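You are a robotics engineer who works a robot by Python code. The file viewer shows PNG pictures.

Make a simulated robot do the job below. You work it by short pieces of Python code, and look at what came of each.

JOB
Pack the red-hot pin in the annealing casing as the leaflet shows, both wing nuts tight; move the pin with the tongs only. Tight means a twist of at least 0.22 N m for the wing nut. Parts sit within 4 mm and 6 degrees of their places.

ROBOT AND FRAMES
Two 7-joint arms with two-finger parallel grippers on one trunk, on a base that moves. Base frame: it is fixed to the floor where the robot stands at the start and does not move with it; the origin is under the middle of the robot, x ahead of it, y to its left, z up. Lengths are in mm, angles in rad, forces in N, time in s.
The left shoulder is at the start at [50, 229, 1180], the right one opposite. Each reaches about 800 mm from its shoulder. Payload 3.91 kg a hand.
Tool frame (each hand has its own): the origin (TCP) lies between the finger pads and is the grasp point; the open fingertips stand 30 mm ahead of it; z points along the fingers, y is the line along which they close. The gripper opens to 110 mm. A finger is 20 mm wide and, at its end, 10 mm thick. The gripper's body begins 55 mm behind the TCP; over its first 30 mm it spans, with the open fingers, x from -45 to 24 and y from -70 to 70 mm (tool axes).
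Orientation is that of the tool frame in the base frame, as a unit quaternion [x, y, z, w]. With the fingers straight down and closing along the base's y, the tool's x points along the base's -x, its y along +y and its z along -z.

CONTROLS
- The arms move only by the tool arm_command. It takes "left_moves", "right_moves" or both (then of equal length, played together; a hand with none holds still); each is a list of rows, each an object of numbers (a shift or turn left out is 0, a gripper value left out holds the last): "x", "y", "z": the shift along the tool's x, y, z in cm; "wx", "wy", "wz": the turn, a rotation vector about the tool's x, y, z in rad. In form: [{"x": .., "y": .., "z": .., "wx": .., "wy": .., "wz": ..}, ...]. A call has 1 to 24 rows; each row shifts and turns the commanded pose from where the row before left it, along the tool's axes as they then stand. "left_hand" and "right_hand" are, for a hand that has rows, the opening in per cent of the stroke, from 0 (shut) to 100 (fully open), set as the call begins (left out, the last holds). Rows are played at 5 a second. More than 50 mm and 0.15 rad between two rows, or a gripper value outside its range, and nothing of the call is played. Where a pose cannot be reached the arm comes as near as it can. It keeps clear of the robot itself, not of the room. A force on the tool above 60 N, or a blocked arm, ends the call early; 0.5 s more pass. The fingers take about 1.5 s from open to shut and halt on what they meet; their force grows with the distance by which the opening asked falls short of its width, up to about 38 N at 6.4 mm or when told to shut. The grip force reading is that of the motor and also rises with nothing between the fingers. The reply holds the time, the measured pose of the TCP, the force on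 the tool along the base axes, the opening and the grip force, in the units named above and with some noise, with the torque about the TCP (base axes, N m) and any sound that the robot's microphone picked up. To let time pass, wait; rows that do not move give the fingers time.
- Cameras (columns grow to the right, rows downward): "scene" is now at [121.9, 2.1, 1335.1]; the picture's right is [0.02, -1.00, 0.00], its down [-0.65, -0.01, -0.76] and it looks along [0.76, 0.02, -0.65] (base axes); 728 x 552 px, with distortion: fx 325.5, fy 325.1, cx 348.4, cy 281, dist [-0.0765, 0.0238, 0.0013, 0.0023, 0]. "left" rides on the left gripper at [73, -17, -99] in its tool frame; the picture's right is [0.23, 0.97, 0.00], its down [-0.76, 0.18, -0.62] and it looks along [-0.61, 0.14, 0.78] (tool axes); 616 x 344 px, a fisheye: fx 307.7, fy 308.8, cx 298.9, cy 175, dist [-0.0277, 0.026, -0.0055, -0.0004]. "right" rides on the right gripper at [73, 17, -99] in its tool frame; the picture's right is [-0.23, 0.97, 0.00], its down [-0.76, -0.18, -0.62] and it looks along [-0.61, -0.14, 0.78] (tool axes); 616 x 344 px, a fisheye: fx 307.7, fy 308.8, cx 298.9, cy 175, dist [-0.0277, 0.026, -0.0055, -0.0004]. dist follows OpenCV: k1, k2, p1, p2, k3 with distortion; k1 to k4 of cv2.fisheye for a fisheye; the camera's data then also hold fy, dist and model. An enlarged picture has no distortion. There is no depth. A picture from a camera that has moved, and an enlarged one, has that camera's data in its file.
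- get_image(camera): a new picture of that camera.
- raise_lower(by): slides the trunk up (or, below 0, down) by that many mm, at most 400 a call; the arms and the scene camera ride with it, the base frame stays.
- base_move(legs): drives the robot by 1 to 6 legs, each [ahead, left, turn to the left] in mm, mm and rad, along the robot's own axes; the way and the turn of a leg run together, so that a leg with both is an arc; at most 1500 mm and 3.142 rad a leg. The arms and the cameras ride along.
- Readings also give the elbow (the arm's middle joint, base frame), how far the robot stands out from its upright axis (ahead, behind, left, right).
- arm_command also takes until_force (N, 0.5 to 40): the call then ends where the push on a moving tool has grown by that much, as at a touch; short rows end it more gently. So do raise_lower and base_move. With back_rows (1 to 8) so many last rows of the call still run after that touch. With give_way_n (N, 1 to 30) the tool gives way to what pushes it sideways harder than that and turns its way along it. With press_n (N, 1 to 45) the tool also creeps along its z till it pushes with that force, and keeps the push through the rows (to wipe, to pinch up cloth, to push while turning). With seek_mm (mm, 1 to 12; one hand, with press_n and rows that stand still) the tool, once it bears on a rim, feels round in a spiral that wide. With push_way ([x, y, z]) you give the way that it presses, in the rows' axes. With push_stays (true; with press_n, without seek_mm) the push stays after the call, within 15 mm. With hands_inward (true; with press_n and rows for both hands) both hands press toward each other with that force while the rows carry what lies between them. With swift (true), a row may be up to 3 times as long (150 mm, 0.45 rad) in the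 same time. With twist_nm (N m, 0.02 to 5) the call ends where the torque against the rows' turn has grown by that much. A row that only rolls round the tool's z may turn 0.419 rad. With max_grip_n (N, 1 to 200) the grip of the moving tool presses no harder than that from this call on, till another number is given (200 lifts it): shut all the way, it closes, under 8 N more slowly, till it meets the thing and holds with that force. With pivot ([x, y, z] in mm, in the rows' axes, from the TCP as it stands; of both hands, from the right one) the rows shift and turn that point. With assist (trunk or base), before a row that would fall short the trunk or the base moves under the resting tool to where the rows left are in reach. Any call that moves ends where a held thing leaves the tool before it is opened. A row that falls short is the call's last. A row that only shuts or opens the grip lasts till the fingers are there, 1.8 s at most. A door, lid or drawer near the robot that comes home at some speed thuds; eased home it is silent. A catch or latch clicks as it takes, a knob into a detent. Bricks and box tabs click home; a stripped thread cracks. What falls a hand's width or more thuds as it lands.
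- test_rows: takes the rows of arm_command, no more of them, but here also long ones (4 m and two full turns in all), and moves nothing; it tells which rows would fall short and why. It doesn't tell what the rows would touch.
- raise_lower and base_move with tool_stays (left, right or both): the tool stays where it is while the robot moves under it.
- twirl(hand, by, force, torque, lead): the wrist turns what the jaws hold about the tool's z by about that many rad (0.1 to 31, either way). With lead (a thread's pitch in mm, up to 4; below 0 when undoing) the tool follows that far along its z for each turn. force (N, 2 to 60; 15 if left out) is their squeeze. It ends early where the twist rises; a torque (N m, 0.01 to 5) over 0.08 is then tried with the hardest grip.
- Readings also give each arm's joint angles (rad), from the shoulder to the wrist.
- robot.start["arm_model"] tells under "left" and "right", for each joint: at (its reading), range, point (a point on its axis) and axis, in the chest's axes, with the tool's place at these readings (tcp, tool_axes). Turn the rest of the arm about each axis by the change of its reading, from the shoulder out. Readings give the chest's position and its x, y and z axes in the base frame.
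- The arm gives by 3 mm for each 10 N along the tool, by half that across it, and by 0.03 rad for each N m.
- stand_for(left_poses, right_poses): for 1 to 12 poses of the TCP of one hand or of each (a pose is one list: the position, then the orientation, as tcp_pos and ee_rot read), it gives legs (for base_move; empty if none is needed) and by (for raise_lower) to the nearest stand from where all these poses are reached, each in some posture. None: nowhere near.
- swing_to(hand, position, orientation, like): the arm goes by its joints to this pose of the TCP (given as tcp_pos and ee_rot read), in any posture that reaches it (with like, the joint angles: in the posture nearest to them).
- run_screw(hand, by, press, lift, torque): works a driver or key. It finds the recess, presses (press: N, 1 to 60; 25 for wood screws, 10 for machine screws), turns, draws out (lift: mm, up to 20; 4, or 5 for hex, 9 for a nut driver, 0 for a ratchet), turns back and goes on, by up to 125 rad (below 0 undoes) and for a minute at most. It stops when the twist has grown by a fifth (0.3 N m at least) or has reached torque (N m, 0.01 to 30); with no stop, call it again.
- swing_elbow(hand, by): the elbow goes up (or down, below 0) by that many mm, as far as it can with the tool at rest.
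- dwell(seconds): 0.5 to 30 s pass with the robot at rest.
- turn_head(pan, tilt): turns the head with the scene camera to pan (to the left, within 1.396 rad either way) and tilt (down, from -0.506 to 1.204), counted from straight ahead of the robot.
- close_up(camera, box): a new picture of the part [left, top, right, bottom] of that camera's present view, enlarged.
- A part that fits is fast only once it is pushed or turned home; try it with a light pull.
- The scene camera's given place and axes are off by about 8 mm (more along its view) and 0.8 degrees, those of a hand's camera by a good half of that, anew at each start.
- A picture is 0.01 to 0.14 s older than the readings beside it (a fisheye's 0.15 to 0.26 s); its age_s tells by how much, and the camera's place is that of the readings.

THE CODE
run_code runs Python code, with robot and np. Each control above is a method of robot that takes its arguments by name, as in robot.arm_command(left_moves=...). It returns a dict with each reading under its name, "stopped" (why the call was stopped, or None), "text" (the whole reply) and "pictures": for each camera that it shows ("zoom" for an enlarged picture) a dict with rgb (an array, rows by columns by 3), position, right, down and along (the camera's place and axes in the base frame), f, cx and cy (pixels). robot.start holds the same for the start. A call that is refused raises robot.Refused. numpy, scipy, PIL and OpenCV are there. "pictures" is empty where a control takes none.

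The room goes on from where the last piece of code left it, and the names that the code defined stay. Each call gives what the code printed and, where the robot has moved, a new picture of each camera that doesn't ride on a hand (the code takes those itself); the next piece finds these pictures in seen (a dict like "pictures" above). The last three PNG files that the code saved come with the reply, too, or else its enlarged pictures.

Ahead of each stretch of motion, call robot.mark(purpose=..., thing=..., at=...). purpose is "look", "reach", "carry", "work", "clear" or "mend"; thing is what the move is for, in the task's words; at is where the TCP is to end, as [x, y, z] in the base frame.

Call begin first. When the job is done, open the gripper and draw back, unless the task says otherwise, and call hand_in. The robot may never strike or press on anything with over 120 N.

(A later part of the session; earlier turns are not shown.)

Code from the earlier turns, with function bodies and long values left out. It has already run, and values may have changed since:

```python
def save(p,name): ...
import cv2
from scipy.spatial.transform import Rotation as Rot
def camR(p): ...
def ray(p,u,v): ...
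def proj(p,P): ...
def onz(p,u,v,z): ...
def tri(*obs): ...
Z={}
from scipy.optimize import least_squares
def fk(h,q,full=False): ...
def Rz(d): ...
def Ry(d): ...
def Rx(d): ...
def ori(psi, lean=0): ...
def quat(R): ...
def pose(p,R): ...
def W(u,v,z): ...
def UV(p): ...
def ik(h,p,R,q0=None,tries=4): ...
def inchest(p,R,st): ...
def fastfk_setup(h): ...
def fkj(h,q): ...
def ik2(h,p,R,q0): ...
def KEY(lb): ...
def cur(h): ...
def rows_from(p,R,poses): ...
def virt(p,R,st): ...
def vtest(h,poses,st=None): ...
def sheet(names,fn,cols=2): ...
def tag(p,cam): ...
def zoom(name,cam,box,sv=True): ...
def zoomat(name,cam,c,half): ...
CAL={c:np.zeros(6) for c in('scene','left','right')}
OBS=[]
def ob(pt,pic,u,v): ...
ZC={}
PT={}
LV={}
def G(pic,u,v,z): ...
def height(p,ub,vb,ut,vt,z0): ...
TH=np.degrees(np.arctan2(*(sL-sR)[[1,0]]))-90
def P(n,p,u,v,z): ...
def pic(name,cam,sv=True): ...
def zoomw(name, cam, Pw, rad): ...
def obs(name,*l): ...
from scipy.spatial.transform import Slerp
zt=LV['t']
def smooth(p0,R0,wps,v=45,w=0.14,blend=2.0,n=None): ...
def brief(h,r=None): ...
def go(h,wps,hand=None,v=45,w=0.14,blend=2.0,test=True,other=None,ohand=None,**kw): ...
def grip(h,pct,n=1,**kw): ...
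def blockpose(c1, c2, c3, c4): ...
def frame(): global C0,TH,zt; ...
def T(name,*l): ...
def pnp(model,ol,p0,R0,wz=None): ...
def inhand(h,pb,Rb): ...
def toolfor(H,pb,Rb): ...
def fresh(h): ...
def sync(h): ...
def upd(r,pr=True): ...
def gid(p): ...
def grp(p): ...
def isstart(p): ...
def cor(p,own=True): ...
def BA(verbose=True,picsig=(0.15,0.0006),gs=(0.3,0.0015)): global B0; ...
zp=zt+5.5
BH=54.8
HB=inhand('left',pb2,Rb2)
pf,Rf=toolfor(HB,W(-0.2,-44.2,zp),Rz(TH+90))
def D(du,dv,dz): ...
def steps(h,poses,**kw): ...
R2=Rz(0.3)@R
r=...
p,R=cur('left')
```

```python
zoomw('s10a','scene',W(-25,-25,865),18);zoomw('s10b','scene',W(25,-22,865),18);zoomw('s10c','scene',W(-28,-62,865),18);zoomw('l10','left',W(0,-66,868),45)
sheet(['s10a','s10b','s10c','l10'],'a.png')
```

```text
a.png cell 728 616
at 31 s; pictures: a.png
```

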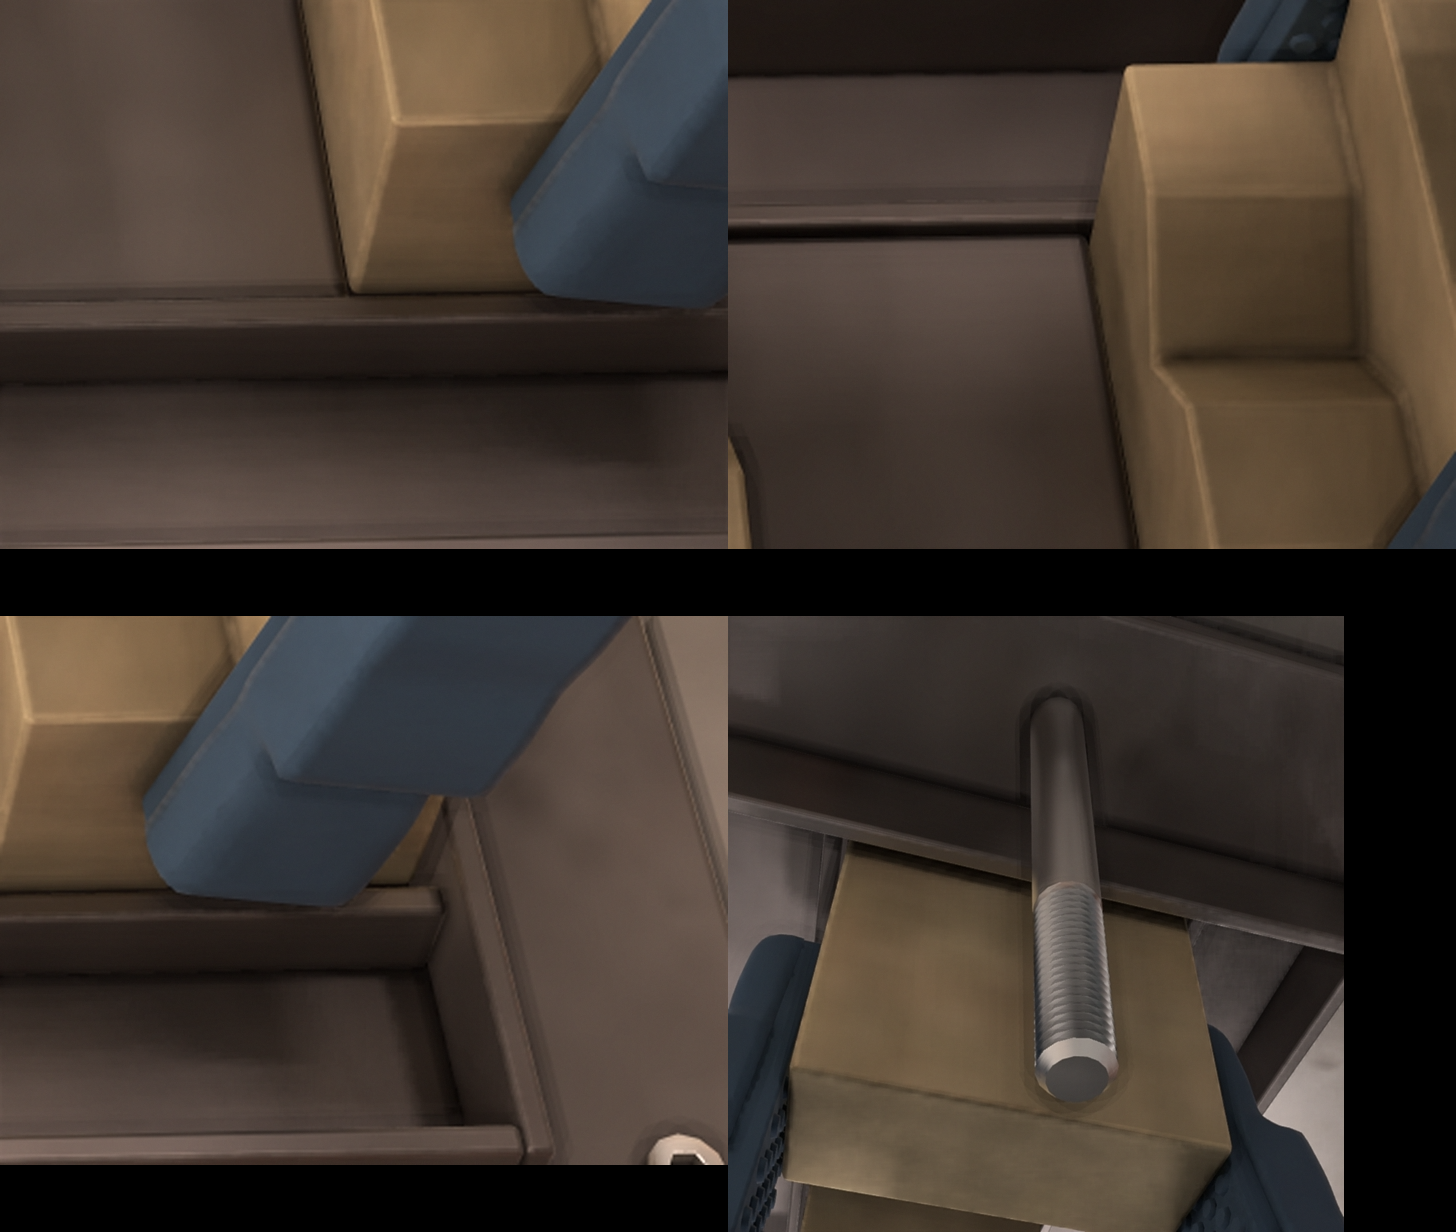

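```python
p,R=cur('left')
r=steps('left',[(p+D(0,-1.5,0.5),R)])
p,R=cur('left');print(UV(p+R@HB[0]))
if -45.3<UV(p+R@HB[0])[1]<-43.7:
    r=steps('left',[(p+D(0,0,-4),R),(p+D(0,0,-9),R),(p+D(0,0,-14),R)],until_force=6)
    p,R=cur('left');print(UV(p+R@HB[0]))
```

```text
left t 32.0 pos [ 718.94 -145.37  910.87] uv [ -1.02 -50.35 910.87] psi 80.02 z [0.031, 0.208, -0.978] F [1.2, 0.3, -2.0] T [-0.02, 0.02, -0.01] gap 55.7 grip 38.1 q [1.574, -0.18, -1.838, 1.29, -1.494, 1.527, -0.031]
["left joints allow a turn about the tool's z of: [2.967, -2.967]"]
[ -0.92 -43.19 864.15]
at 32 s; pictures: scene
```

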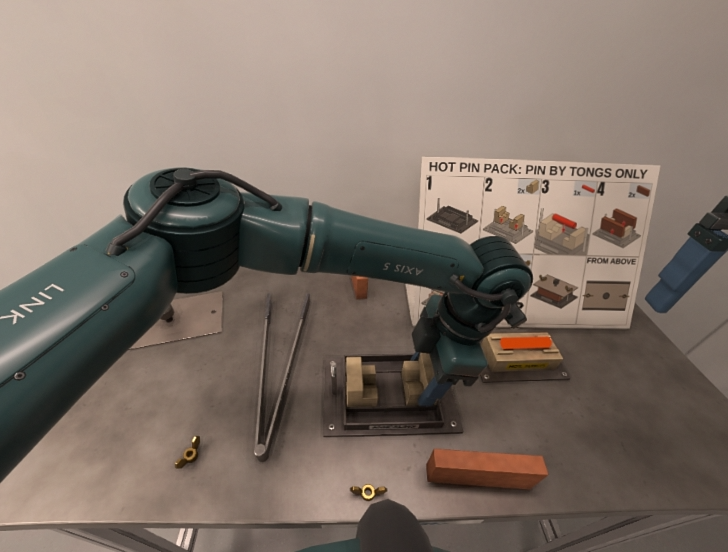

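```python
p,R=cur('left')
r=steps('left',[(p+D(0.4,-1.4,0.3),R),(p+D(0.4,-1.4,0),R),(p+D(0.4,-1.4,-3),R),(p+D(0.4,-1.4,-8),R),(p+D(0.4,-1.4,-13),R)],until_force=7)
p,R=cur('left');print(UV(p+R@HB[0]))
```

```text
left t 33.7 pos [ 719.22 -147.15  903.17] uv [ -0.43 -52.05 903.17] psi 80.02 z [0.031, 0.206, -0.978] F [-0.3, 0.5, -1.3] T [0.03, 0.04, -0.02] gap 55.7 grip 37.9 q [1.559, -0.187, -1.848, 1.276, -1.503, 1.515, -0.035]
STOPPED stopped in row 5 (left hand): the force on the tool changed by as much as was asked; the commanded pose now lies on the row's line, as far along as the tool got
["left joints allow a turn about the tool's z of: [2.967, -2.967]", "stopped in row 5 (left hand): the force on the tool changed by as much as was asked; the commanded pose now lies on the row's line, as far along as the tool got"]
[ -0.27 -44.98 856.44]
at 34 s; pictures: scene
```

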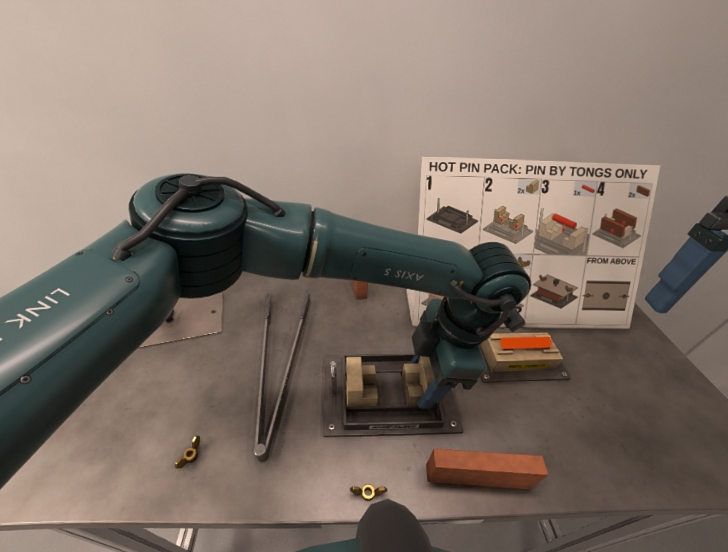

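```python
for k in('hinge','tipL','tipR','jawL','jawR','knob','lidhL','lidhR','nut1','restNL','restNR','restFL','restFR'):print(k,UV(PT[k]))
T('leaf TL',('S0',446,120),('S2',422,159));T('leaf BL',('S0',427,240),('S2',416,326));T('leaf BR',('S0',598,265),('S2',629,329))
def tongsframe():
    hg=PT['hinge'].copy();mid=(PT['tipL']+PT['tipR']+PT['jawL']+PT['jawR'])/4;d=(mid-hg)*[1,1,0];d/=np.linalg.norm(d);hg[2]=zt+11
    return hg,d,np.degrees(np.arctan2(d[1],d[0]))
hg,dT,hT=tongsframe();print(hg,dT,hT,((PT['tipL']+PT['tipR'])/2-hg)@dT)
AL=40;RT=ori(hT,AL)
# finger's middle line crosses the tongs' mid-height 118 mm from the hinge; lowest finger corner 2 mm over the table
zT=zt+2+30*np.cos(np.radians(AL))+10*np.sin(np.radians(AL))
gT=hg+dT*118-RT[:,2]*((zT-hg[2])/np.cos(np.radians(AL)));print(UV(gT))
dl=PT['lidhL']-PT['lidhR'];hL=np.degrees(np.arctan2(dl[1],dl[0]));cL=(PT['lidhL']+PT['lidhR'])/2;print('lid',hL,UV(cL),np.linalg.norm(dl))
```

```text
hinge [-92.03 181.2  872.97]
tipL [206.97 216.01 871.31]
tipR [205.42 138.18 871.32]
jawL [141.45 210.22 871.2 ]
jawR [140.44 145.09 871.03]
knob [157.35 405.25 883.88]
lidhL [137.38 487.7  851.23]
lidhR [177.39 323.74 851.31]
nut1 [-92.81 279.17 860.54]
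restNL [  32.45 -174.02  883.22]
restNR [  32.77 -285.09  883.62]
restFL [  87.4  -174.    883.55]
restFR [  87.95 -285.37  883.56]
leaf TL        [ 280.08  -65.68 1114.8 ] [0.45, 0.45]
leaf BL        [133.87 -63.95 855.17] [2.54, 2.54]
leaf BR        [ 116.7  -479.01  855.41] [0.37, 0.37]
[669.56  98.47 860.77] [ 0.98 -0.19 -0.  ] -10.833843919876353 298.25363057327485
[  8.83 179.75 881.18]
lid 93.70559801447544 [157.39 405.72 851.27] 168.77393850534142
at 34 s; pictures: none, as the robot has not moved
```

```python
p,R=cur('left');pr,Rr=cur('right')
gL=cL*[1,1,0]+[0,0,892];RL=ori(hL+90)
wl=[(p+[0,0,90],R),(W(70,200,1020),ori(130)),(gL+[0,0,75],RL)]
wr=[(W(-60,-270,1120),Rr),(W(-50,-80,1060),ori(-13,22)),(gT-RT[:,2]*45+[0,0,45],RT)]
ps=smooth(p,R,wl);po=smooth(pr,Rr,wr);n=max(len(ps),len(po));print(len(ps),len(po))
print(robot.test_rows(left_moves=rows_from(p,R,smooth(p,R,wl,n=n)),right_moves=rows_from(pr,Rr,smooth(pr,Rr,wr,n=n)))['text'])
robot.mark(purpose='clear',thing='second cradle block',at=list(map(float,p+[0,0,90])))
r=grip('left',66)
```

```text
17 13
every row is in reach
left t 34.2 pos [ 719.3  -147.17  903.15] uv [ -0.35 -52.06 903.15] psi 80.03 z [0.031, 0.206, -0.978] F [-0.3, 0.0, -0.3] T [0.02, 0.01, 0.01] gap 72.8 grip 0.1 q [1.559, -0.187, -1.848, 1.276, -1.503, 1.515, -0.035]
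["left joints allow a turn about the tool's z of: [2.967, -2.967]"]
at 34 s; pictures: scene
```

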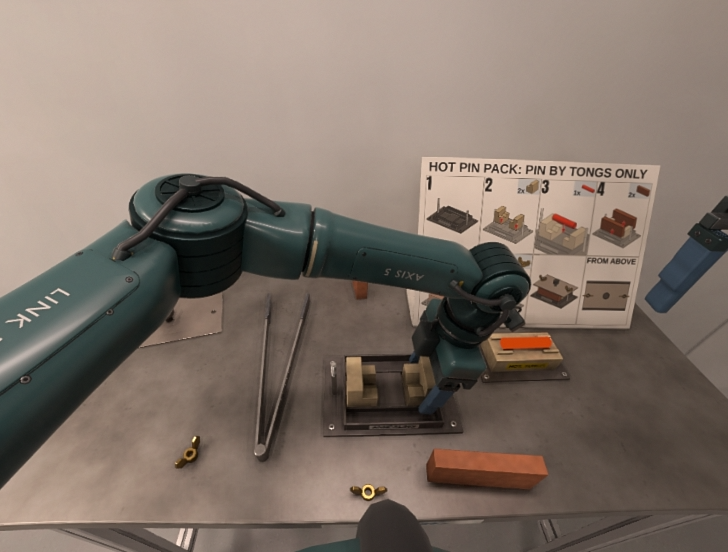

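```python
p,R=cur('left');pr,Rr=cur('right')
wl=[(p+[0,0,90],R),(W(70,200,1020),ori(130)),(gL+[0,0,75],RL)]
wr=[(W(-60,-275,1125),Rr,10),(W(-45,70,1040),ori(-12,30)),(gT-RT[:,2]*45+[0,0,45],RT,35)]
robot.mark(purpose='reach',thing='tongs',at=list(map(float,gT)))
r=go('left',wl,hand=55,other=wr,ohand=56)
pic('R11','right');pic('L11','left')
```

```text
rows 17
left t 38.1 pos [954.56 272.62 968.63] uv [158.36 402.24 968.63] psi -176.12 z [0.004, 0.007, -1.0] F [0.4, 0.3, 0.3] T [0.0, 0.02, 0.02] gap 60.8 grip 0.1 q [1.691, 0.965, -1.813, 1.389, -1.484, 1.443, 0.733]
["left joints allow a turn about the tool's z of: [3.665, -2.269]", "right joints allow a turn about the tool's z of: [4.538, -2.094]"]
right t 38.1 pos [739.99  86.18 959.32] uv [-20.54 181.34 959.32] psi -10.73 z [0.631, -0.121, -0.766] F [0.1, 0.6, -0.4] T [0.0, 0.01, 0.02] gap 61.5 grip 0.0 q [1.637, -0.237, -1.84, 1.792, -2.21, 1.585, -1.093]
at 38 s; pictures: scene, R11.png, L11.png
```

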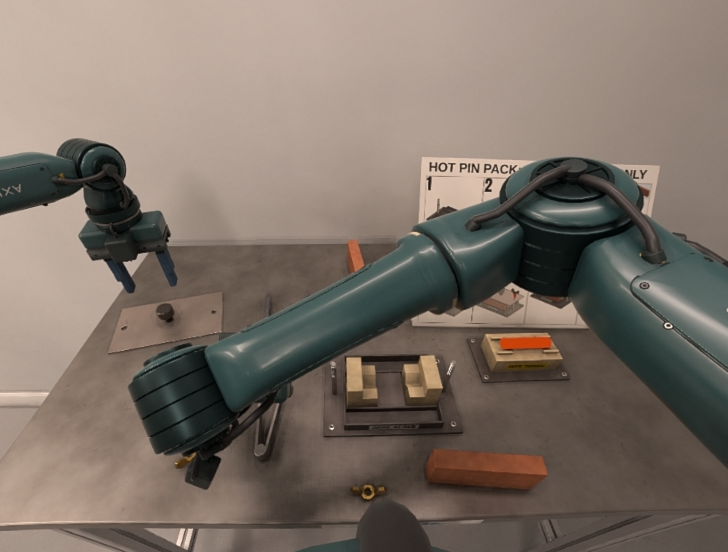

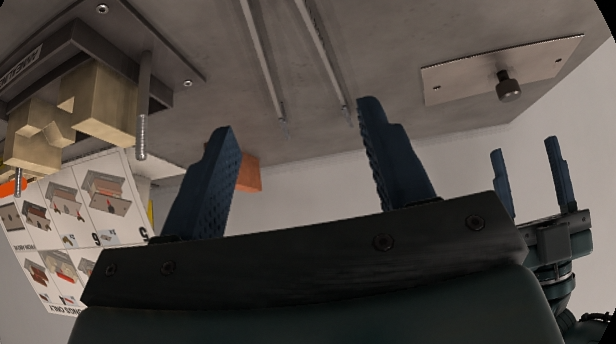

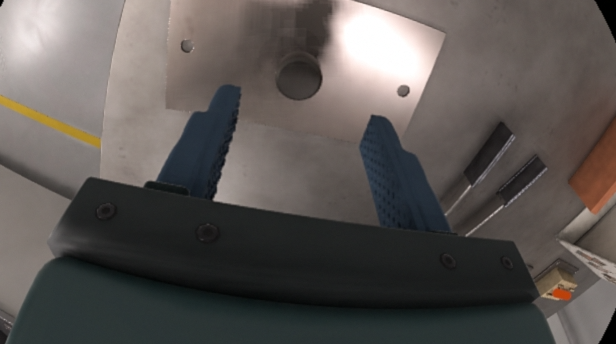

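```python
def zoomw(name,cam,Pw,rad):
    base=tag(robot.get_image(camera=cam)['pictures'][cam],cam)
    b=cor(base,False);c=proj(b,Pw)[0];half=max(12,int(b['f']*rad/np.linalg.norm(np.array(Pw)-b['position'])))
    return zoomat(name,cam,c,min(half,171))
zoomw('r11_cas','right',W(0,80,885),75);zoomw('r11_tip','right',W(170,177,862),60);zoomw('r11_lid','right',W(157,400,860),110);zoomw('l11_tip','left',W(175,177,862),70)
sheet(['r11_cas','r11_tip','r11_lid','l11_tip'],'a.png')
zoomw('l11_lidL','left',W(145,455,860),60);zoomw('l11_lidR','left',W(170,355,860),65);zoomw('s11_cas','scene',W(0,0,880),95);zoomw('s11_nut','scene',W(-141,42,858),35)
sheet(['l11_lidL','l11_lidR','s11_cas','s11_nut'],'b.png')
```

```text
a.png cell 616 616
b.png cell 728 616
at 38 s; pictures: a.png, b.png
```

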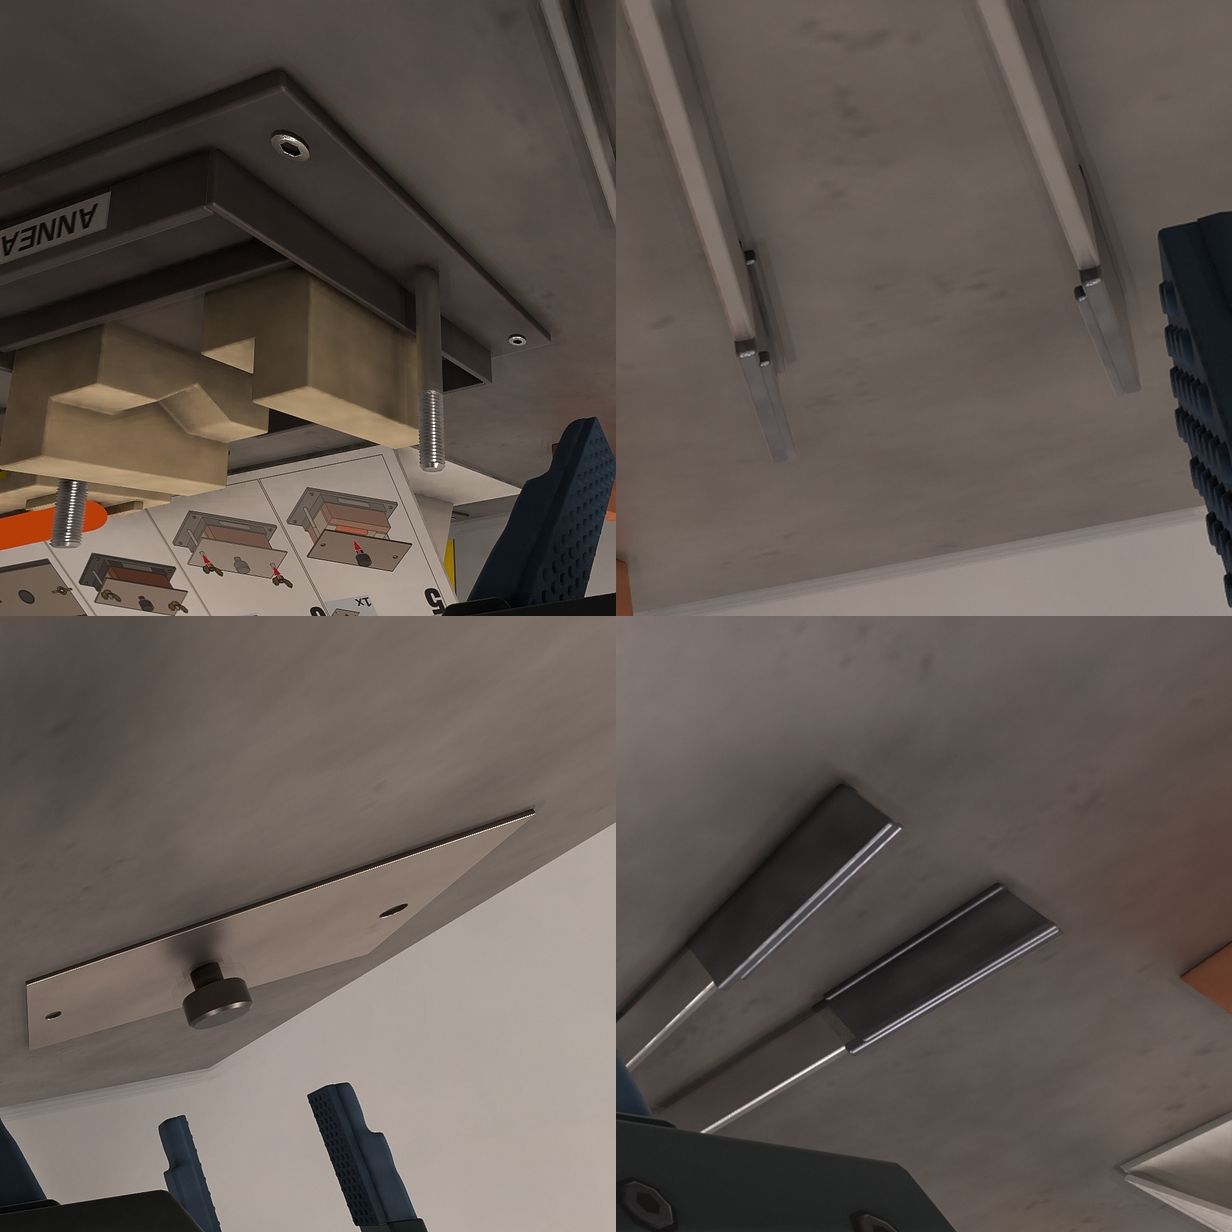

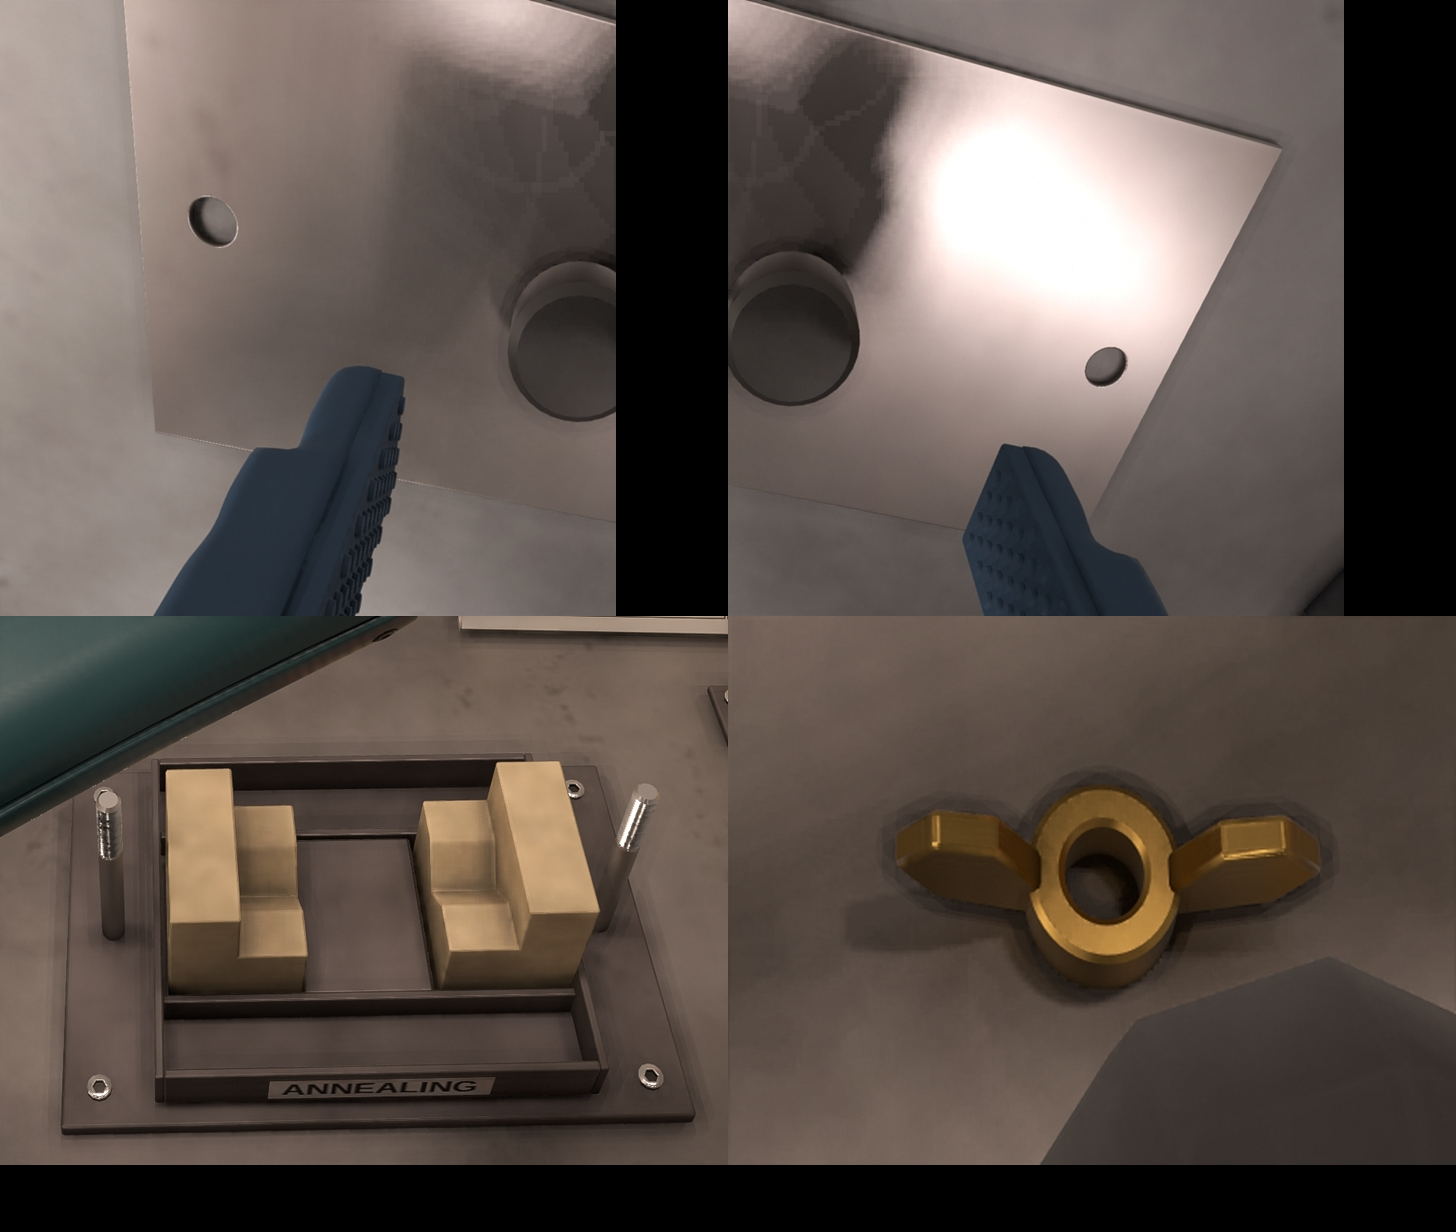

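```python
obs('scrNL',('r11_cas',291,146),('s11_cas',99,1086-616));obs('scrFL',('r11_cas',517,341));obs('studL',('r11_cas',432,468),('s11_cas',109,800-616));obs('studR',('r11_cas',66,546),('s11_cas',647,792-616))
obs('scrNR',('s11_cas',651,1076-616))
obs('jawR',('r11_tip',745-616,349));obs('jawL',('r11_tip',1090-616,276));obs('tipR',('r11_tip',783-616,461));obs('tipL',('r11_tip',1127-616,393))
obs('lidhR',('r11_lid',53,1016-616),('l11_lidR',1106-728,366));obs('lidhL',('r11_lid',394,911-616),('l11_lidL',213,221))
obs('lidcNR',('r11_lid',27,984-616));obs('lidcNL',('r11_lid',534,812-616),('l11_lidL',156,431));obs('lidcFR',('r11_lid',30,1049-616),('l11_lidR',1282-728,148))
obs('knob',('l11_lidR',791-728,341),('r11_lid',220,1017-616))
obs('nut2',('s11_nut',1101-728,874-616),('s_base',163,516))
for n,a,b in[('cA1',(171,924),(310,387)),('cA2',(240,922),(253,403)),('cA4',(166,770),(417,445)),('cB2',(530,914),(39,477)),('cB3',(496,763),(226,487))]:
    obs(n,('s11_cas',a[0],a[1]-616),('r11_cas',*b));ZC[n]=('ctop',0,.4)
BA(['c','stud','scr','lid','knob','tip','jaw','hinge','nut','rest']);frame();zp=LV['ctop']-BH;print(zp)
```

```text
scene [-4.79  1.96 17.14] [-0.24 -0.07 -0.56] sd [0.64 0.92 0.63] [0.06 0.07 0.07]
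left [-6.19 -2.42  0.91] [-0.55 -0.28  0.1 ] sd [0.36 0.29 0.9 ] [0.07 0.07 0.08]
right [ 0.39  3.09 -4.02] [ 0.34 -0.13  0.1 ] sd [0.56 0.47 0.85] [0.06 0.07 0.07]
B0 [-0.12 -0.19] 0.00017405073726618056
 grp 0 scene [ 121.9    2.1 1335.1] [ 0.01  0.01 -0.14] [-0.    0.06 -0.  ]
 grp 1 right [ 293.2 -179.6 1249.9] [-0.3   0.12  0.5 ] [ 0.04  0.02 -0.  ]
 grp 2 left [ 242.9  141.8 1310.3] [ 0.18 -0.08 -0.24] [ 0.   -0.01  0.07]
 grp 3 scene [ 473.5   17.  1333.6] [0.01 0.03 0.11] [-0.01 -0.01 -0.02]
 grp 4 left [ 625.2  117.7 1311.9] [-0.2   0.27  0.43] [-0.08  0.04 -0.06]
 grp 5 right [ 595.3 -205.7 1248.3] [ 0.12  0.25 -0.07] [ 0.    0.01 -0.06]
 grp 6 left [ 768.7  329.9 1070.2] [-0.23  0.06  0.07] [-0.   -0.09 -0.01]
 grp 7 left [ 959.1   61.9 1047.2] [-0.08 -0.35  0.04] [ 0.08 -0.02  0.04]
 grp 8 left [775.6 331.9 997.5] [-0.    0.33  0.  ] [-0.07  0.   -0.01]
 grp 9 left [974.3  62.6 978. ] [0.01 0.16 0.05] [-0.02  0.   -0.01]
 grp 10 left [ 717.2 -244.  1011.3] [ 0.02 -0.18 -0.33] [ 0.02  0.   -0.04]
 grp 11 scene [ 473.6   16.9 1329.5] [-0.02  0.01  0.01] [-0.   -0.02  0.01]
 grp 12 scene [ 473.4   17.1 1330.3] [-0.04 -0.07  0.02] [-0.   -0.   -0.01]
 grp 15 right [625.7 125.2 988.2] [ 0.19 -0.44 -0.47] [-0.01 -0.04  0.08]
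 grp 16 left [1025.8  293.8 1068.1] [ 0.28 -0.19 -0.02] [0.07 0.07 0.05]
ctop 912.1 1.0; hscr 854.1 1.0; lid 851.7 0.9; rest 883.6 1.0; scr 856.1 0.9; stud 933.3 0.9; t 849.8 0.9; top 904.5 0.9; 
cA1 [711.73 -26.25 910.81] [-28.82  65.7  910.81] [0.44 0.51 0.93] [0.89 0.33]
cA2 [708.21 -47.52 910.9 ] [-28.59  44.15 910.9 ] [0.41 0.47 0.92] [0.64 0.2 ]
cA4 [756.42 -35.84 915.63] [ 16.85  64.03 915.63] [0.66 0.58 0.94] [5.37 0.52]
cB2 [ 692.21 -133.76  917.58] [-29.36 -43.56 917.58] [0.49 0.63 1.1 ] [2.35 1.05]
cB3 [ 747.56 -145.22  910.83] [ 27.14 -45.23 910.83] [0.46 0.57 0.96] [0.21 0.38]
cornL [656.73 472.68 847.83] [-169.71  547.48  847.83] [0.48 0.53 0.95] [0.35 0.47 0.27 0.09]
cornLb [656.67 473.44 823.06] [-169.9   548.22  823.06] [1.2  1.25 1.51] [0.41 0.42 0.02]
cornR [ 465.63 -606.23  848.81] [-170.37 -548.22  848.81] [1.07 1.54 1.3 ] [0.26 0.15]
cornRb [ 465.59 -607.82  822.83] [-170.14 -549.79  822.83] [1.81 3.48 3.23] [0.48 0.28]
hinge [669.42  98.38 873.05] [-92.16 181.09 873.05] [0.71 0.44 1.34] [0.12 0.22]
jawL [904.54  86.46 871.15] [141.46 210.22 871.15] [0.51 0.3  0.93] [0.32 0.11 0.24 0.1 ]
jawR [892.19  22.46 871.22] [140.42 145.04 871.22] [0.48 0.31 0.93] [0.18 0.48 0.29 0.14]
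knob [953.66 275.41 884.13] [156.99 404.83 884.13] [0.41 0.31 0.91] [0.36 0.26 0.23 0.08 0.2 ]
lidcFR [1015.52  179.93  851.41] [234.51 321.56 851.41] [0.49 0.33 0.93] [0.18 0.37 0.34 0.76 0.13]
lidcNL [890.73 370.88 851.74] [ 78.42 487.9  851.74] [0.44 0.41 0.92] [0.41 0.5  0.32 0.31 0.12]
lidcNR [904.77 172.3  851.41] [126.76 294.79 851.41] [0.54 0.32 0.93] [0.47 0.4  0.37 0.39]
lidhL [947.34 359.03 852.19] [136.23 486.07 852.19] [0.46 0.41 0.92] [0.4  0.17 0.41 0.11]
lidhR [959.36 191.74 851.84] [177.14 323.42 851.84] [0.44 0.31 0.92] [0.06 0.36 0.17 0.41 0.15]
nut1 [685.7  195.02 860.58] [-92.92 279.09 860.58] [0.78 0.58 1.4 ] [0.07 0.12]
nut2 [598.23 -30.32 860.6 ] [-139.89   41.97  860.6 ] [0.6  0.45 1.3 ] [0.03 0.04]
restFL [ 784.48 -283.06  883.7 ] [  87.46 -174.55  883.7 ] [0.52 0.49 1.  ] [0.26 0.06 0.18 0.17]
restFR [ 765.66 -393.03  883.72] [  88.04 -286.12  883.72] [0.59 0.68 1.04] [0.48 0.65 0.3 ]
restNL [ 730.3  -273.52  883.37] [  32.44 -174.57  883.37] [0.48 0.48 1.01] [0.23 0.8  0.27 0.49]
restNR [ 711.29 -383.15  883.78] [  32.78 -285.83  883.78] [0.55 0.62 1.02] [0.49 0.09 0.09 0.95]
scrFL [796.83 -18.72 856.16] [ 53.67  87.91 856.16] [0.37 0.33 0.91] [0.12 0.22 0.14]
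scrFR [ 765.92 -192.06  856.26] [ 53.36 -88.16 856.26] [0.38 0.36 0.91] [0.49 0.37 0.24 0.23 0.29]
scrNL [690.59   0.22 855.83] [-54.24  88.1  855.83] [0.32 0.32 0.91] [0.23 0.34 0.2  0.31 0.1  0.29 0.28]
scrNR [ 660.01 -173.56  856.12] [-54.15 -88.35 856.12] [0.36 0.37 0.91] [0.55 0.18 0.19 0.5  0.39 0.24 0.04 0.1  0.13]
studL [743.15 -13.27 933.35] [ -0.14  83.95 933.35] [0.31 0.3  0.87] [0.15 0.24 0.1  0.4  0.29 0.08 0.17]
studR [ 713.96 -179.13  933.27] [ -0.05 -84.46 933.27] [0.32 0.35 0.89] [0.39 0.08 0.63 0.41 0.04 0.49 0.21 0.24]
tipL [969.22  80.32 872.27] [206.22 215.41 872.27] [0.6  0.32 0.95] [0.17 0.26 0.07 0.67 0.23]
tipR [954.07   3.98 872.4 ] [204.57 137.6  872.4 ] [0.56 0.34 0.95] [0.26 0.29 0.3  1.02 0.33]
C0 [728.56 -96.2    0.  ] -10.024454570043318 screws [ -0.24   0.13 856.09] [ -0.07  84.21 933.35]
857.2562721316045
at 38 s; pictures: none, as the robot has not moved
```

```python
OBS[:]=[o for o in OBS if o[0] not in('cA4','cB2')]
import io,contextlib
def quiet(f,*a,**k):
    with contextlib.redirect_stdout(io.StringIO()): return f(*a,**k)
quiet(BA,False);frame();zp=LV['ctop']-BH;print(LV,zp,CAL)
def pinmask(name):
    im=Z[name]['rgb'].astype(int);m=((im[...,0]>150)&(im[...,0]>2.3*im[...,1])&(im[...,2]<45)).astype(np.uint8)
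    m=cv2.morphologyEx(m,cv2.MORPH_OPEN,np.ones((3,3),np.uint8));return m
def pinfit(names,c0,hd,fix=None):
    cs=[]
    for n in names:
        cn=cv2.findContours(pinmask(n),cv2.RETR_EXTERNAL,cv2.CHAIN_APPROX_NONE)[0];big=max(cv2.contourArea(c) for c in cn)
        pts=np.vstack([c[:,0] for c in cn if cv2.contourArea(c)>0.1*big]);cs.append((cor(n),pts.astype(float),cv2.convexHull(pts.astype(np.float32))[:,0]))
    a=np.linspace(0,2*np.pi,60);ang=np.linspace(0,2*np.pi,48,endpoint=False);dirs=np.c_[np.cos(ang),np.sin(ang)]
    def f(x):
        L,rr=fix or x[5:7];R=Rz(x[3])@Ry(x[4]);ring=np.c_[0*a,rr*np.cos(a),rr*np.sin(a)]
        Pm=np.vstack([ring+[L/2,0,0],ring-[L/2,0,0]])@R.T+x[:3];r=[]
        for c,pts,hull in cs:
            s=np.linalg.norm(x[:3]-c['position'])/c['f']
            r.append(((proj(c,Pm)@dirs.T).max(0)-(pts@dirs.T).max(0)-0.5)*s)
        return np.concatenate(r)
    r=least_squares(f,np.r_[c0,hd,0,80,9],loss='soft_l1',f_scale=.3);x=r.x
    print('pin',x[:3],UV(x[:3]),'hd-TH',x[3]-TH,'pitch',x[4],'L,r',x[5:],'rms',np.sqrt(np.mean(f(x)**2)));return x
pin=pinfit(['s2_pin','l2_pin','r2_pin'],W(60,-230,893),TH+90)
for n,u,v in[('rail NL',205,279),('rail NL',310,279),('rail NR',499,273),('rail NR',602,273),('rail FL',163,189),('rail FL',262,187)]:print(n,UV(G('s2_pin',u,v,LV['rest']+4)))
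```

```text
C0 [728.38 -96.37   0.  ] -10.008983887470762 screws [ -0.3    0.11 857.25] [ -0.06  84.23 934.49]
{'scr': np.float64(857.2537128703525), 't': np.float64(850.7536053533191), 'top': np.float64(905.5046295778877), 'hscr': np.float64(855.3352906816949), 'lid': np.float64(852.6077305116614), 'rest': np.float64(884.8786675552891), 'stud': np.float64(934.4558373375941), 'ctop': np.float64(911.6500163365237)} 856.8500163365237 {'scene': array([-4.8 ,  0.95, 16.17, -0.  , -0.  , -0.01]), 'left': array([-6.29, -2.3 , -0.27, -0.01, -0.  ,  0.  ]), 'right': array([ 0.1 ,  2.65, -5.19,  0.01, -0.  ,  0.  ])}
pin [ 747.69 -333.77  894.22] [  60.27 -230.43  894.22] hd-TH 90.67509264438891 pitch -1.2016521557604611 L,r [79.07  8.85] rms 0.20704090859032453
rail NL [  48.48 -178.62  888.88]
rail NL [  48.01 -206.23  888.88]
rail NR [  49.04 -256.9   888.88]
rail NR [  48.58 -284.12  888.88]
rail FL [  78.03 -177.95  888.88]
rail FL [  78.26 -205.35  888.88]
at 38 s; pictures: none, as the robot has not moved
```

```python
hg,dT,hT=tongsframe();RT=ori(hT,AL)
zT=zt+2.5+30*np.cos(np.radians(AL))+10*np.sin(np.radians(AL))
gT=hg+dT*118-RT[:,2]*((zT-hg[2])/np.cos(np.radians(AL)));print(UV(gT))
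robot.mark(purpose='reach',thing='tongs',at=list(map(float,gT)))
r=go('right',[(gT-RT[:,2]*10+[0,0,22],RT),(gT,RT,15)],blend=1.5)
pic('R12','right')
```

```text
[  8.35 179.89 882.66]
rows 5
right t 39.3 pos [769.67  79.22 885.01] uv [ 10.15 180.09 885.01] psi -10.76 z [0.631, -0.122, -0.766] F [0.4, 0.8, 0.5] T [-0.02, -0.01, 0.01] gap 61.5 grip 0.1 q [1.494, -0.248, -1.991, 1.634, -2.351, 1.442, -1.107]
["right joints allow a turn about the tool's z of: [4.538, -2.094]"]
at 39 s; pictures: scene, R12.png
```

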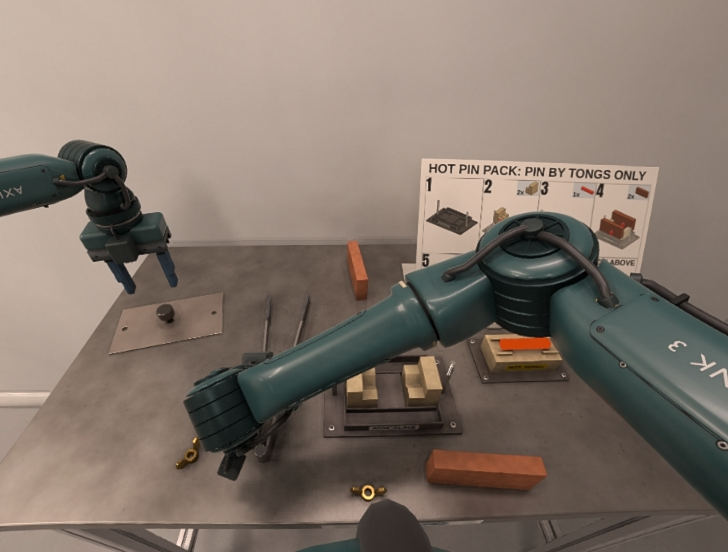

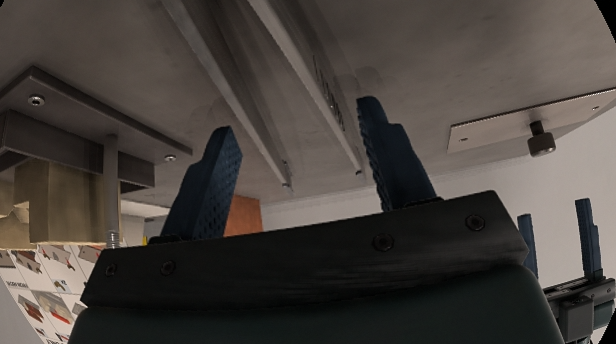

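```python
p,R=cur('right')
r=steps('right',[(p+[0,0,-2.3],R)]+[(p+[0,0,-2.3],R)]*4,right_hand=22.)
pic('R13','right');zoomw('r13','right',hg+dT*200,60);save(Z['r13'],'a.png');zoomw('l13','left',W(175,177,862),70);save(Z['l13'],'b.png')
```

```text
right t 40.9 pos [767.92  79.61 881.24] uv [  8.35 180.17 881.24] psi -10.73 z [0.632, -0.115, -0.766] F [0.2, -0.4, -0.3] T [0.0, 0.0, 0.0] gap 27.8 grip 2.7 q [1.487, -0.244, -1.997, 1.634, -2.36, 1.435, -1.1]
STOPPED stopped in row 5 (right hand): the held thing left the tool; the commanded pose is now the measured one
["right joints allow a turn about the tool's z of: [4.538, -2.094]", 'stopped in row 5 (right hand): the held thing left the tool; the commanded pose is now the measured one']
at 41 s; pictures: scene, R13.png, a.png, b.png
```

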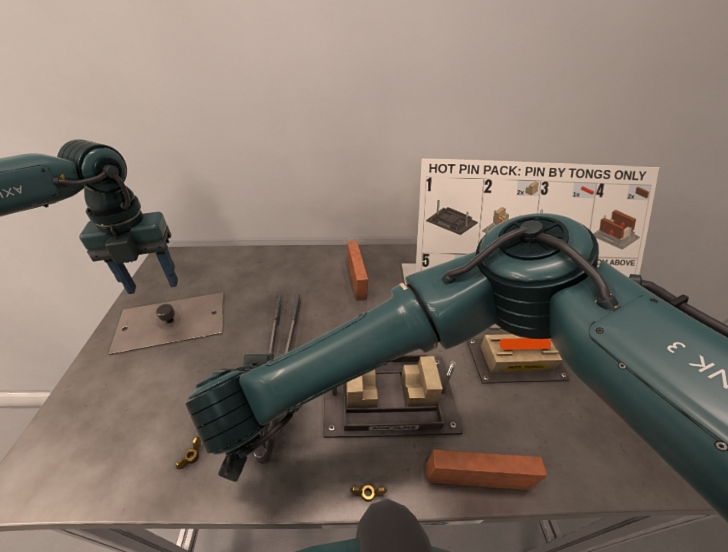

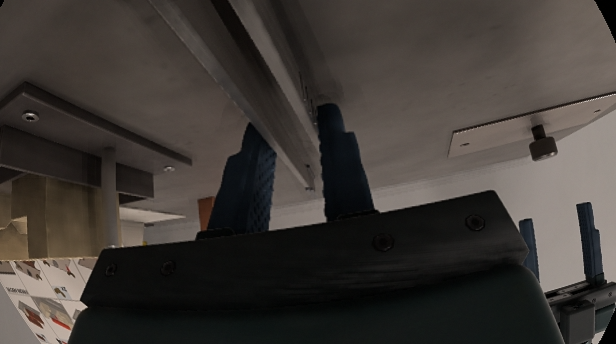

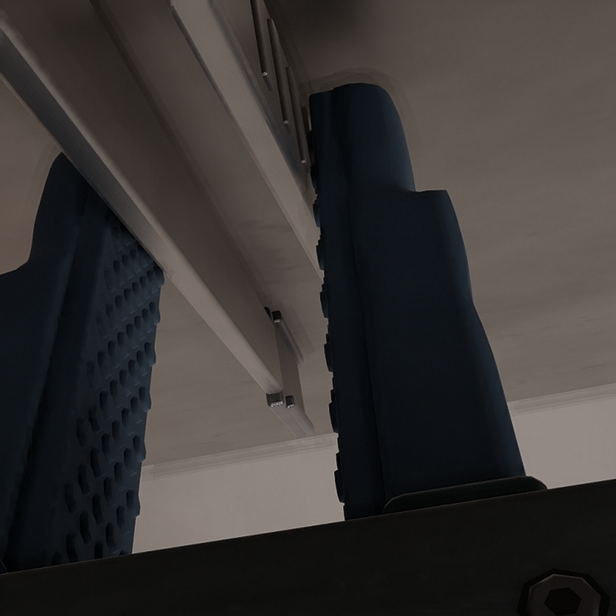

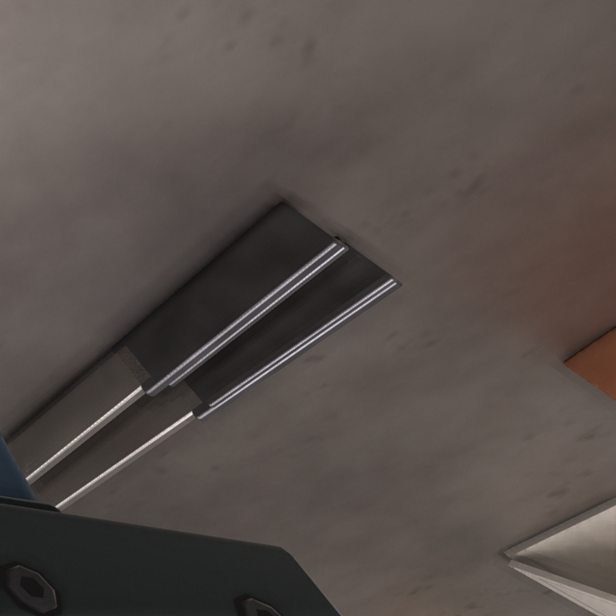

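```python
a=G('l13',344,246,zt+22);b=G('l13',399,283,zt+22);print(UV(a),UV(b),np.linalg.norm(a-b))
a=G('l11_tip',898-616,825-616,zt+22);b=G('l11_tip',1059-616,931-616,zt+22);print(UV(a),UV(b),np.linalg.norm(a-b))
r=grip('right',0)
zoomw('l14','left',W(175,177,862),60);save(Z['l14'],'b.png');zoomw('s14','scene',W(175,177,862),60);save(Z['s14'],'a.png');pic('R14','right')
```

```text
[207.05 187.5  872.75] [206.35 160.19 872.75] 27.319891990032485
[206.2  215.85 872.75] [204.6  137.8  872.75] 78.06069612398203
right t 41.8 pos [767.99  79.6  881.15] uv [  8.42 180.17 881.15] psi -10.77 z [0.632, -0.117, -0.766] F [0.5, 1.3, -0.6] T [0.02, 0.02, 0.0] gap 12.9 grip 38.4 q [1.487, -0.246, -1.997, 1.632, -2.358, 1.436, -1.1]
["right joints allow a turn about the tool's z of: [4.538, -2.094]"]
at 42 s; pictures: scene, b.png, a.png, R14.png
```

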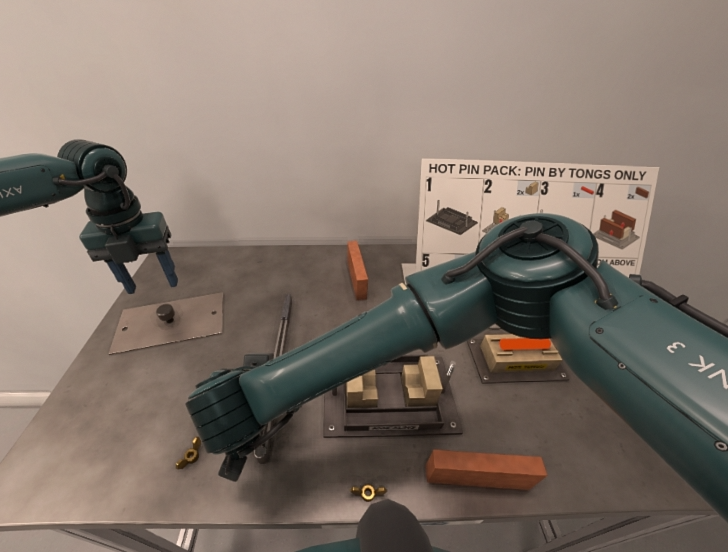

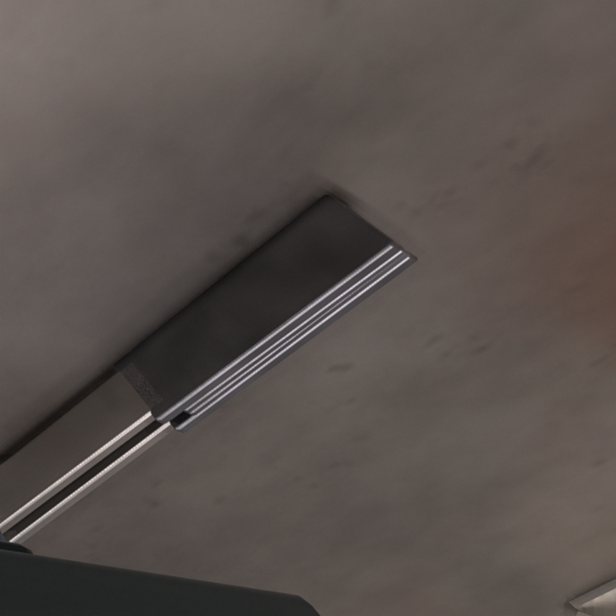

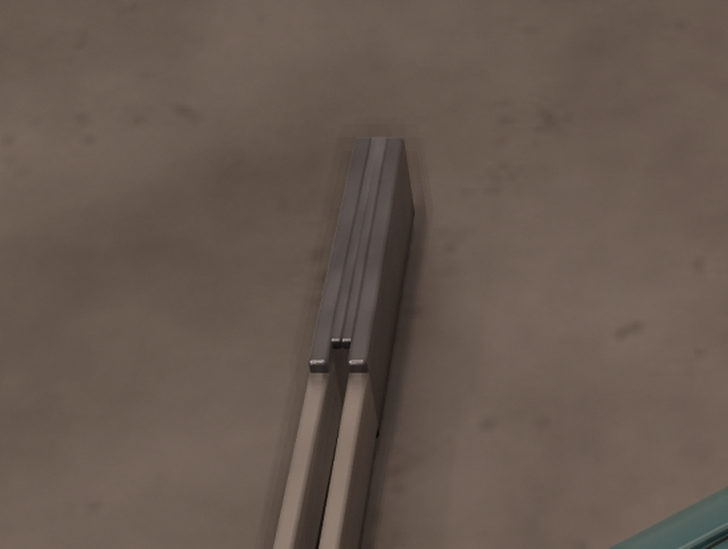

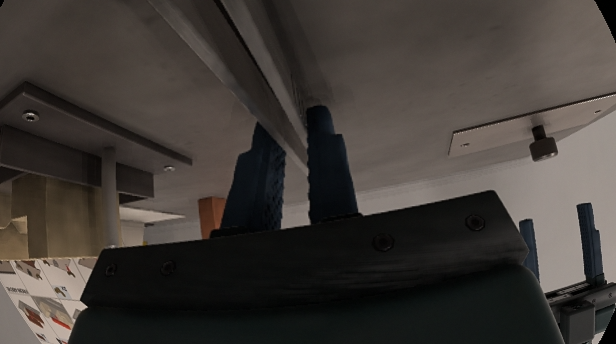

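```python
tip=T('tip',('s14',379,137),('l14',403,252));jw=T('jaw',('s14',339,366),('l14',166,424))
print(UV(G('s14',379,137,zt+22)),UV(G('l14',403,252,zt+22)),UV(G('l14',329,195,zt)))
tip=(G('s14',379,137,zt+22)+G('l14',403,252,zt+22))/2;tip[2]=zt+11
d=(tip-hg);hT2=np.degrees(np.arctan2(d[1],d[0]));print(hT,hT2,np.linalg.norm(d))
HT=inhand('right',tip,Rz(hT2));print(HT)
TONG0=(tip.copy(),Rz(hT2));GT0=cur('right')
def tongR(tilt=0): return Rz(TH-90)@Ry(90-tilt)
pc=pin[:3]
pp,Rp=toolfor(HT,pc+[0,0,25],tongR());print(UV(pp),Rp[:,2])
p,R=cur('right')
mid=(W(-10,-20,1130),Slerp([0,1],Rot.from_matrix([R,Rp]))(0.5).as_matrix())
wps=[(p+[0,0,70],R),(W(-10,130,1040),Slerp([0,1],Rot.from_matrix([R,Rp]))(0.12).as_matrix()),mid,(pp+[0,0,55],Rp),(pp,Rp,25)]
ps=smooth(p,R,wps);print(len(ps))
for q,Q in ps: print(UV(q),UV(q+Q@HT[0]),UV(q+Q@(HT[0]-298*HT[1][:,0])))
print(robot.test_rows(right_moves=rows_from(p,R,ps[:24]))['text'])
pq,Rq=toolfor(HT,W(0,-0.5,885),tongR())
print(vtest('right',wps+[(pp-[0,0,32],Rp),(pp+[0,0,45],Rp),(pq+[0,0,75],Rp),(pq,Rp)]))
```

```text
tip            [206.44 177.09 873.71] [0.05, 0.05]
jaw            [141.15 177.83 872.49] [0.17, 0.17]
[207.5  177.3  872.75] [206.35 175.89 872.75] [207.13 181.   850.75]
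-10.890915631520153 -10.936678343685337 299.0537283796563
(array([-139.68,   -1.04,  142.4 ]), array([[-0.77,  0.  , -0.64],
       [-0.  ,  1.  ,  0.  ],
       [ 0.64,  0.01, -0.77]]))
[  60.64 -249.83 1117.75] [ 0.14  0.75 -0.64]
21
[  8.42 180.17 893.12] [206.92 176.59 873.73] [-91.04 181.42 873.73]
[  7.93 178.82 926.46] [206.34 174.56 906.28] [-91.6  180.53 907.46]
[  4.04 168.23 968.68] [201.53 158.67 942.28] [-95.92 173.5  952.81]
[  -3.29  147.98 1007.8 ] [191.49 128.95 969.17] [-103.48  159.81  998.25]
[  -8.56  124.38 1038.78] [181.35  95.29 985.14] [-108.07  143.52 1037.22]
[ -10.     98.52 1058.89] [172.43  59.85 988.06] [-107.48  125.08 1066.81]
[ -10.     71.81 1074.92] [162.49  25.31 986.18] [-103.99  105.06 1093.08]
[ -10.     45.09 1090.94] [150.58  -6.87 984.63] [ -99.18   83.85 1119.51]
[ -10.     18.38 1106.97] [136.93 -36.6  983.77] [ -93.12   61.34 1145.9 ]
[  -9.16   -8.72 1122.1 ] [122.64 -64.19 983.03] [ -85.11   37.07 1171.14]
[  -4.09  -37.76 1132.7 ] [111.42 -91.2  979.1 ] [ -71.89    9.42 1191.41]
[   4.95  -68.63 1139.04] [ 103.31 -117.54  972.54] [ -53.9   -21.52 1206.78]
[  14.51  -99.73 1144.83] [  95.22 -141.73  967.31] [ -34.75  -54.17 1220.78]
[  24.07 -130.84 1150.62] [  86.98 -163.65  964.19] [ -15.15  -88.25 1233.79]
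[  33.63 -161.95 1156.4 ] [  78.94 -183.5   963.34] [   4.69 -123.7  1245.68]
[  43.19 -193.06 1162.19] [  71.44 -201.5   964.9 ] [  24.56 -160.44 1256.31]
[  52.64 -223.81 1167.63] [  64.9  -217.72  968.62] [  44.06 -197.93 1265.23]
[  58.92 -244.22 1162.76] [  61.19 -227.76  963.97] [  56.81 -223.37 1261.91]
[  60.64 -249.83 1143.14] [  60.27 -230.43  944.61] [  60.27 -230.43 1242.61]
[  60.64 -249.83 1124.4 ] [  60.27 -230.43  925.87] [  60.27 -230.43 1223.87]
[  60.64 -249.83 1117.75] [  60.27 -230.43  919.22] [  60.27 -230.43 1217.22]
every row is in reach
Traceback (most recent call last):
  File "code54", line 18, in <module>
    print(vtest('right',wps+[(pp-[0,0,32],Rp),(pp+[0,0,45],Rp),(pq+[0,0,75],Rp),(pq,Rp)]))
          ~~~~~^^^^^^^^^^^^^^^^^^^^^^^^^^^^^^^^^^^^^^^^^^^^^^^^^^^^^^^^^^^^^^^^^^^^^^^^^^
  File "code12", line 17, in vtest
    r=robot.test_rows(**{h+'_moves':rows_from(*cur(h),poses)}); return r['text']
                                    ~~~~~~~~~^^^^^^^^^^^^^^^
  File "code12", line 6, in rows_from
    for q,Q in poses:
        ^^^
ValueError: too many values to unpack (expected 2)
at 42 s; pictures: scene
```

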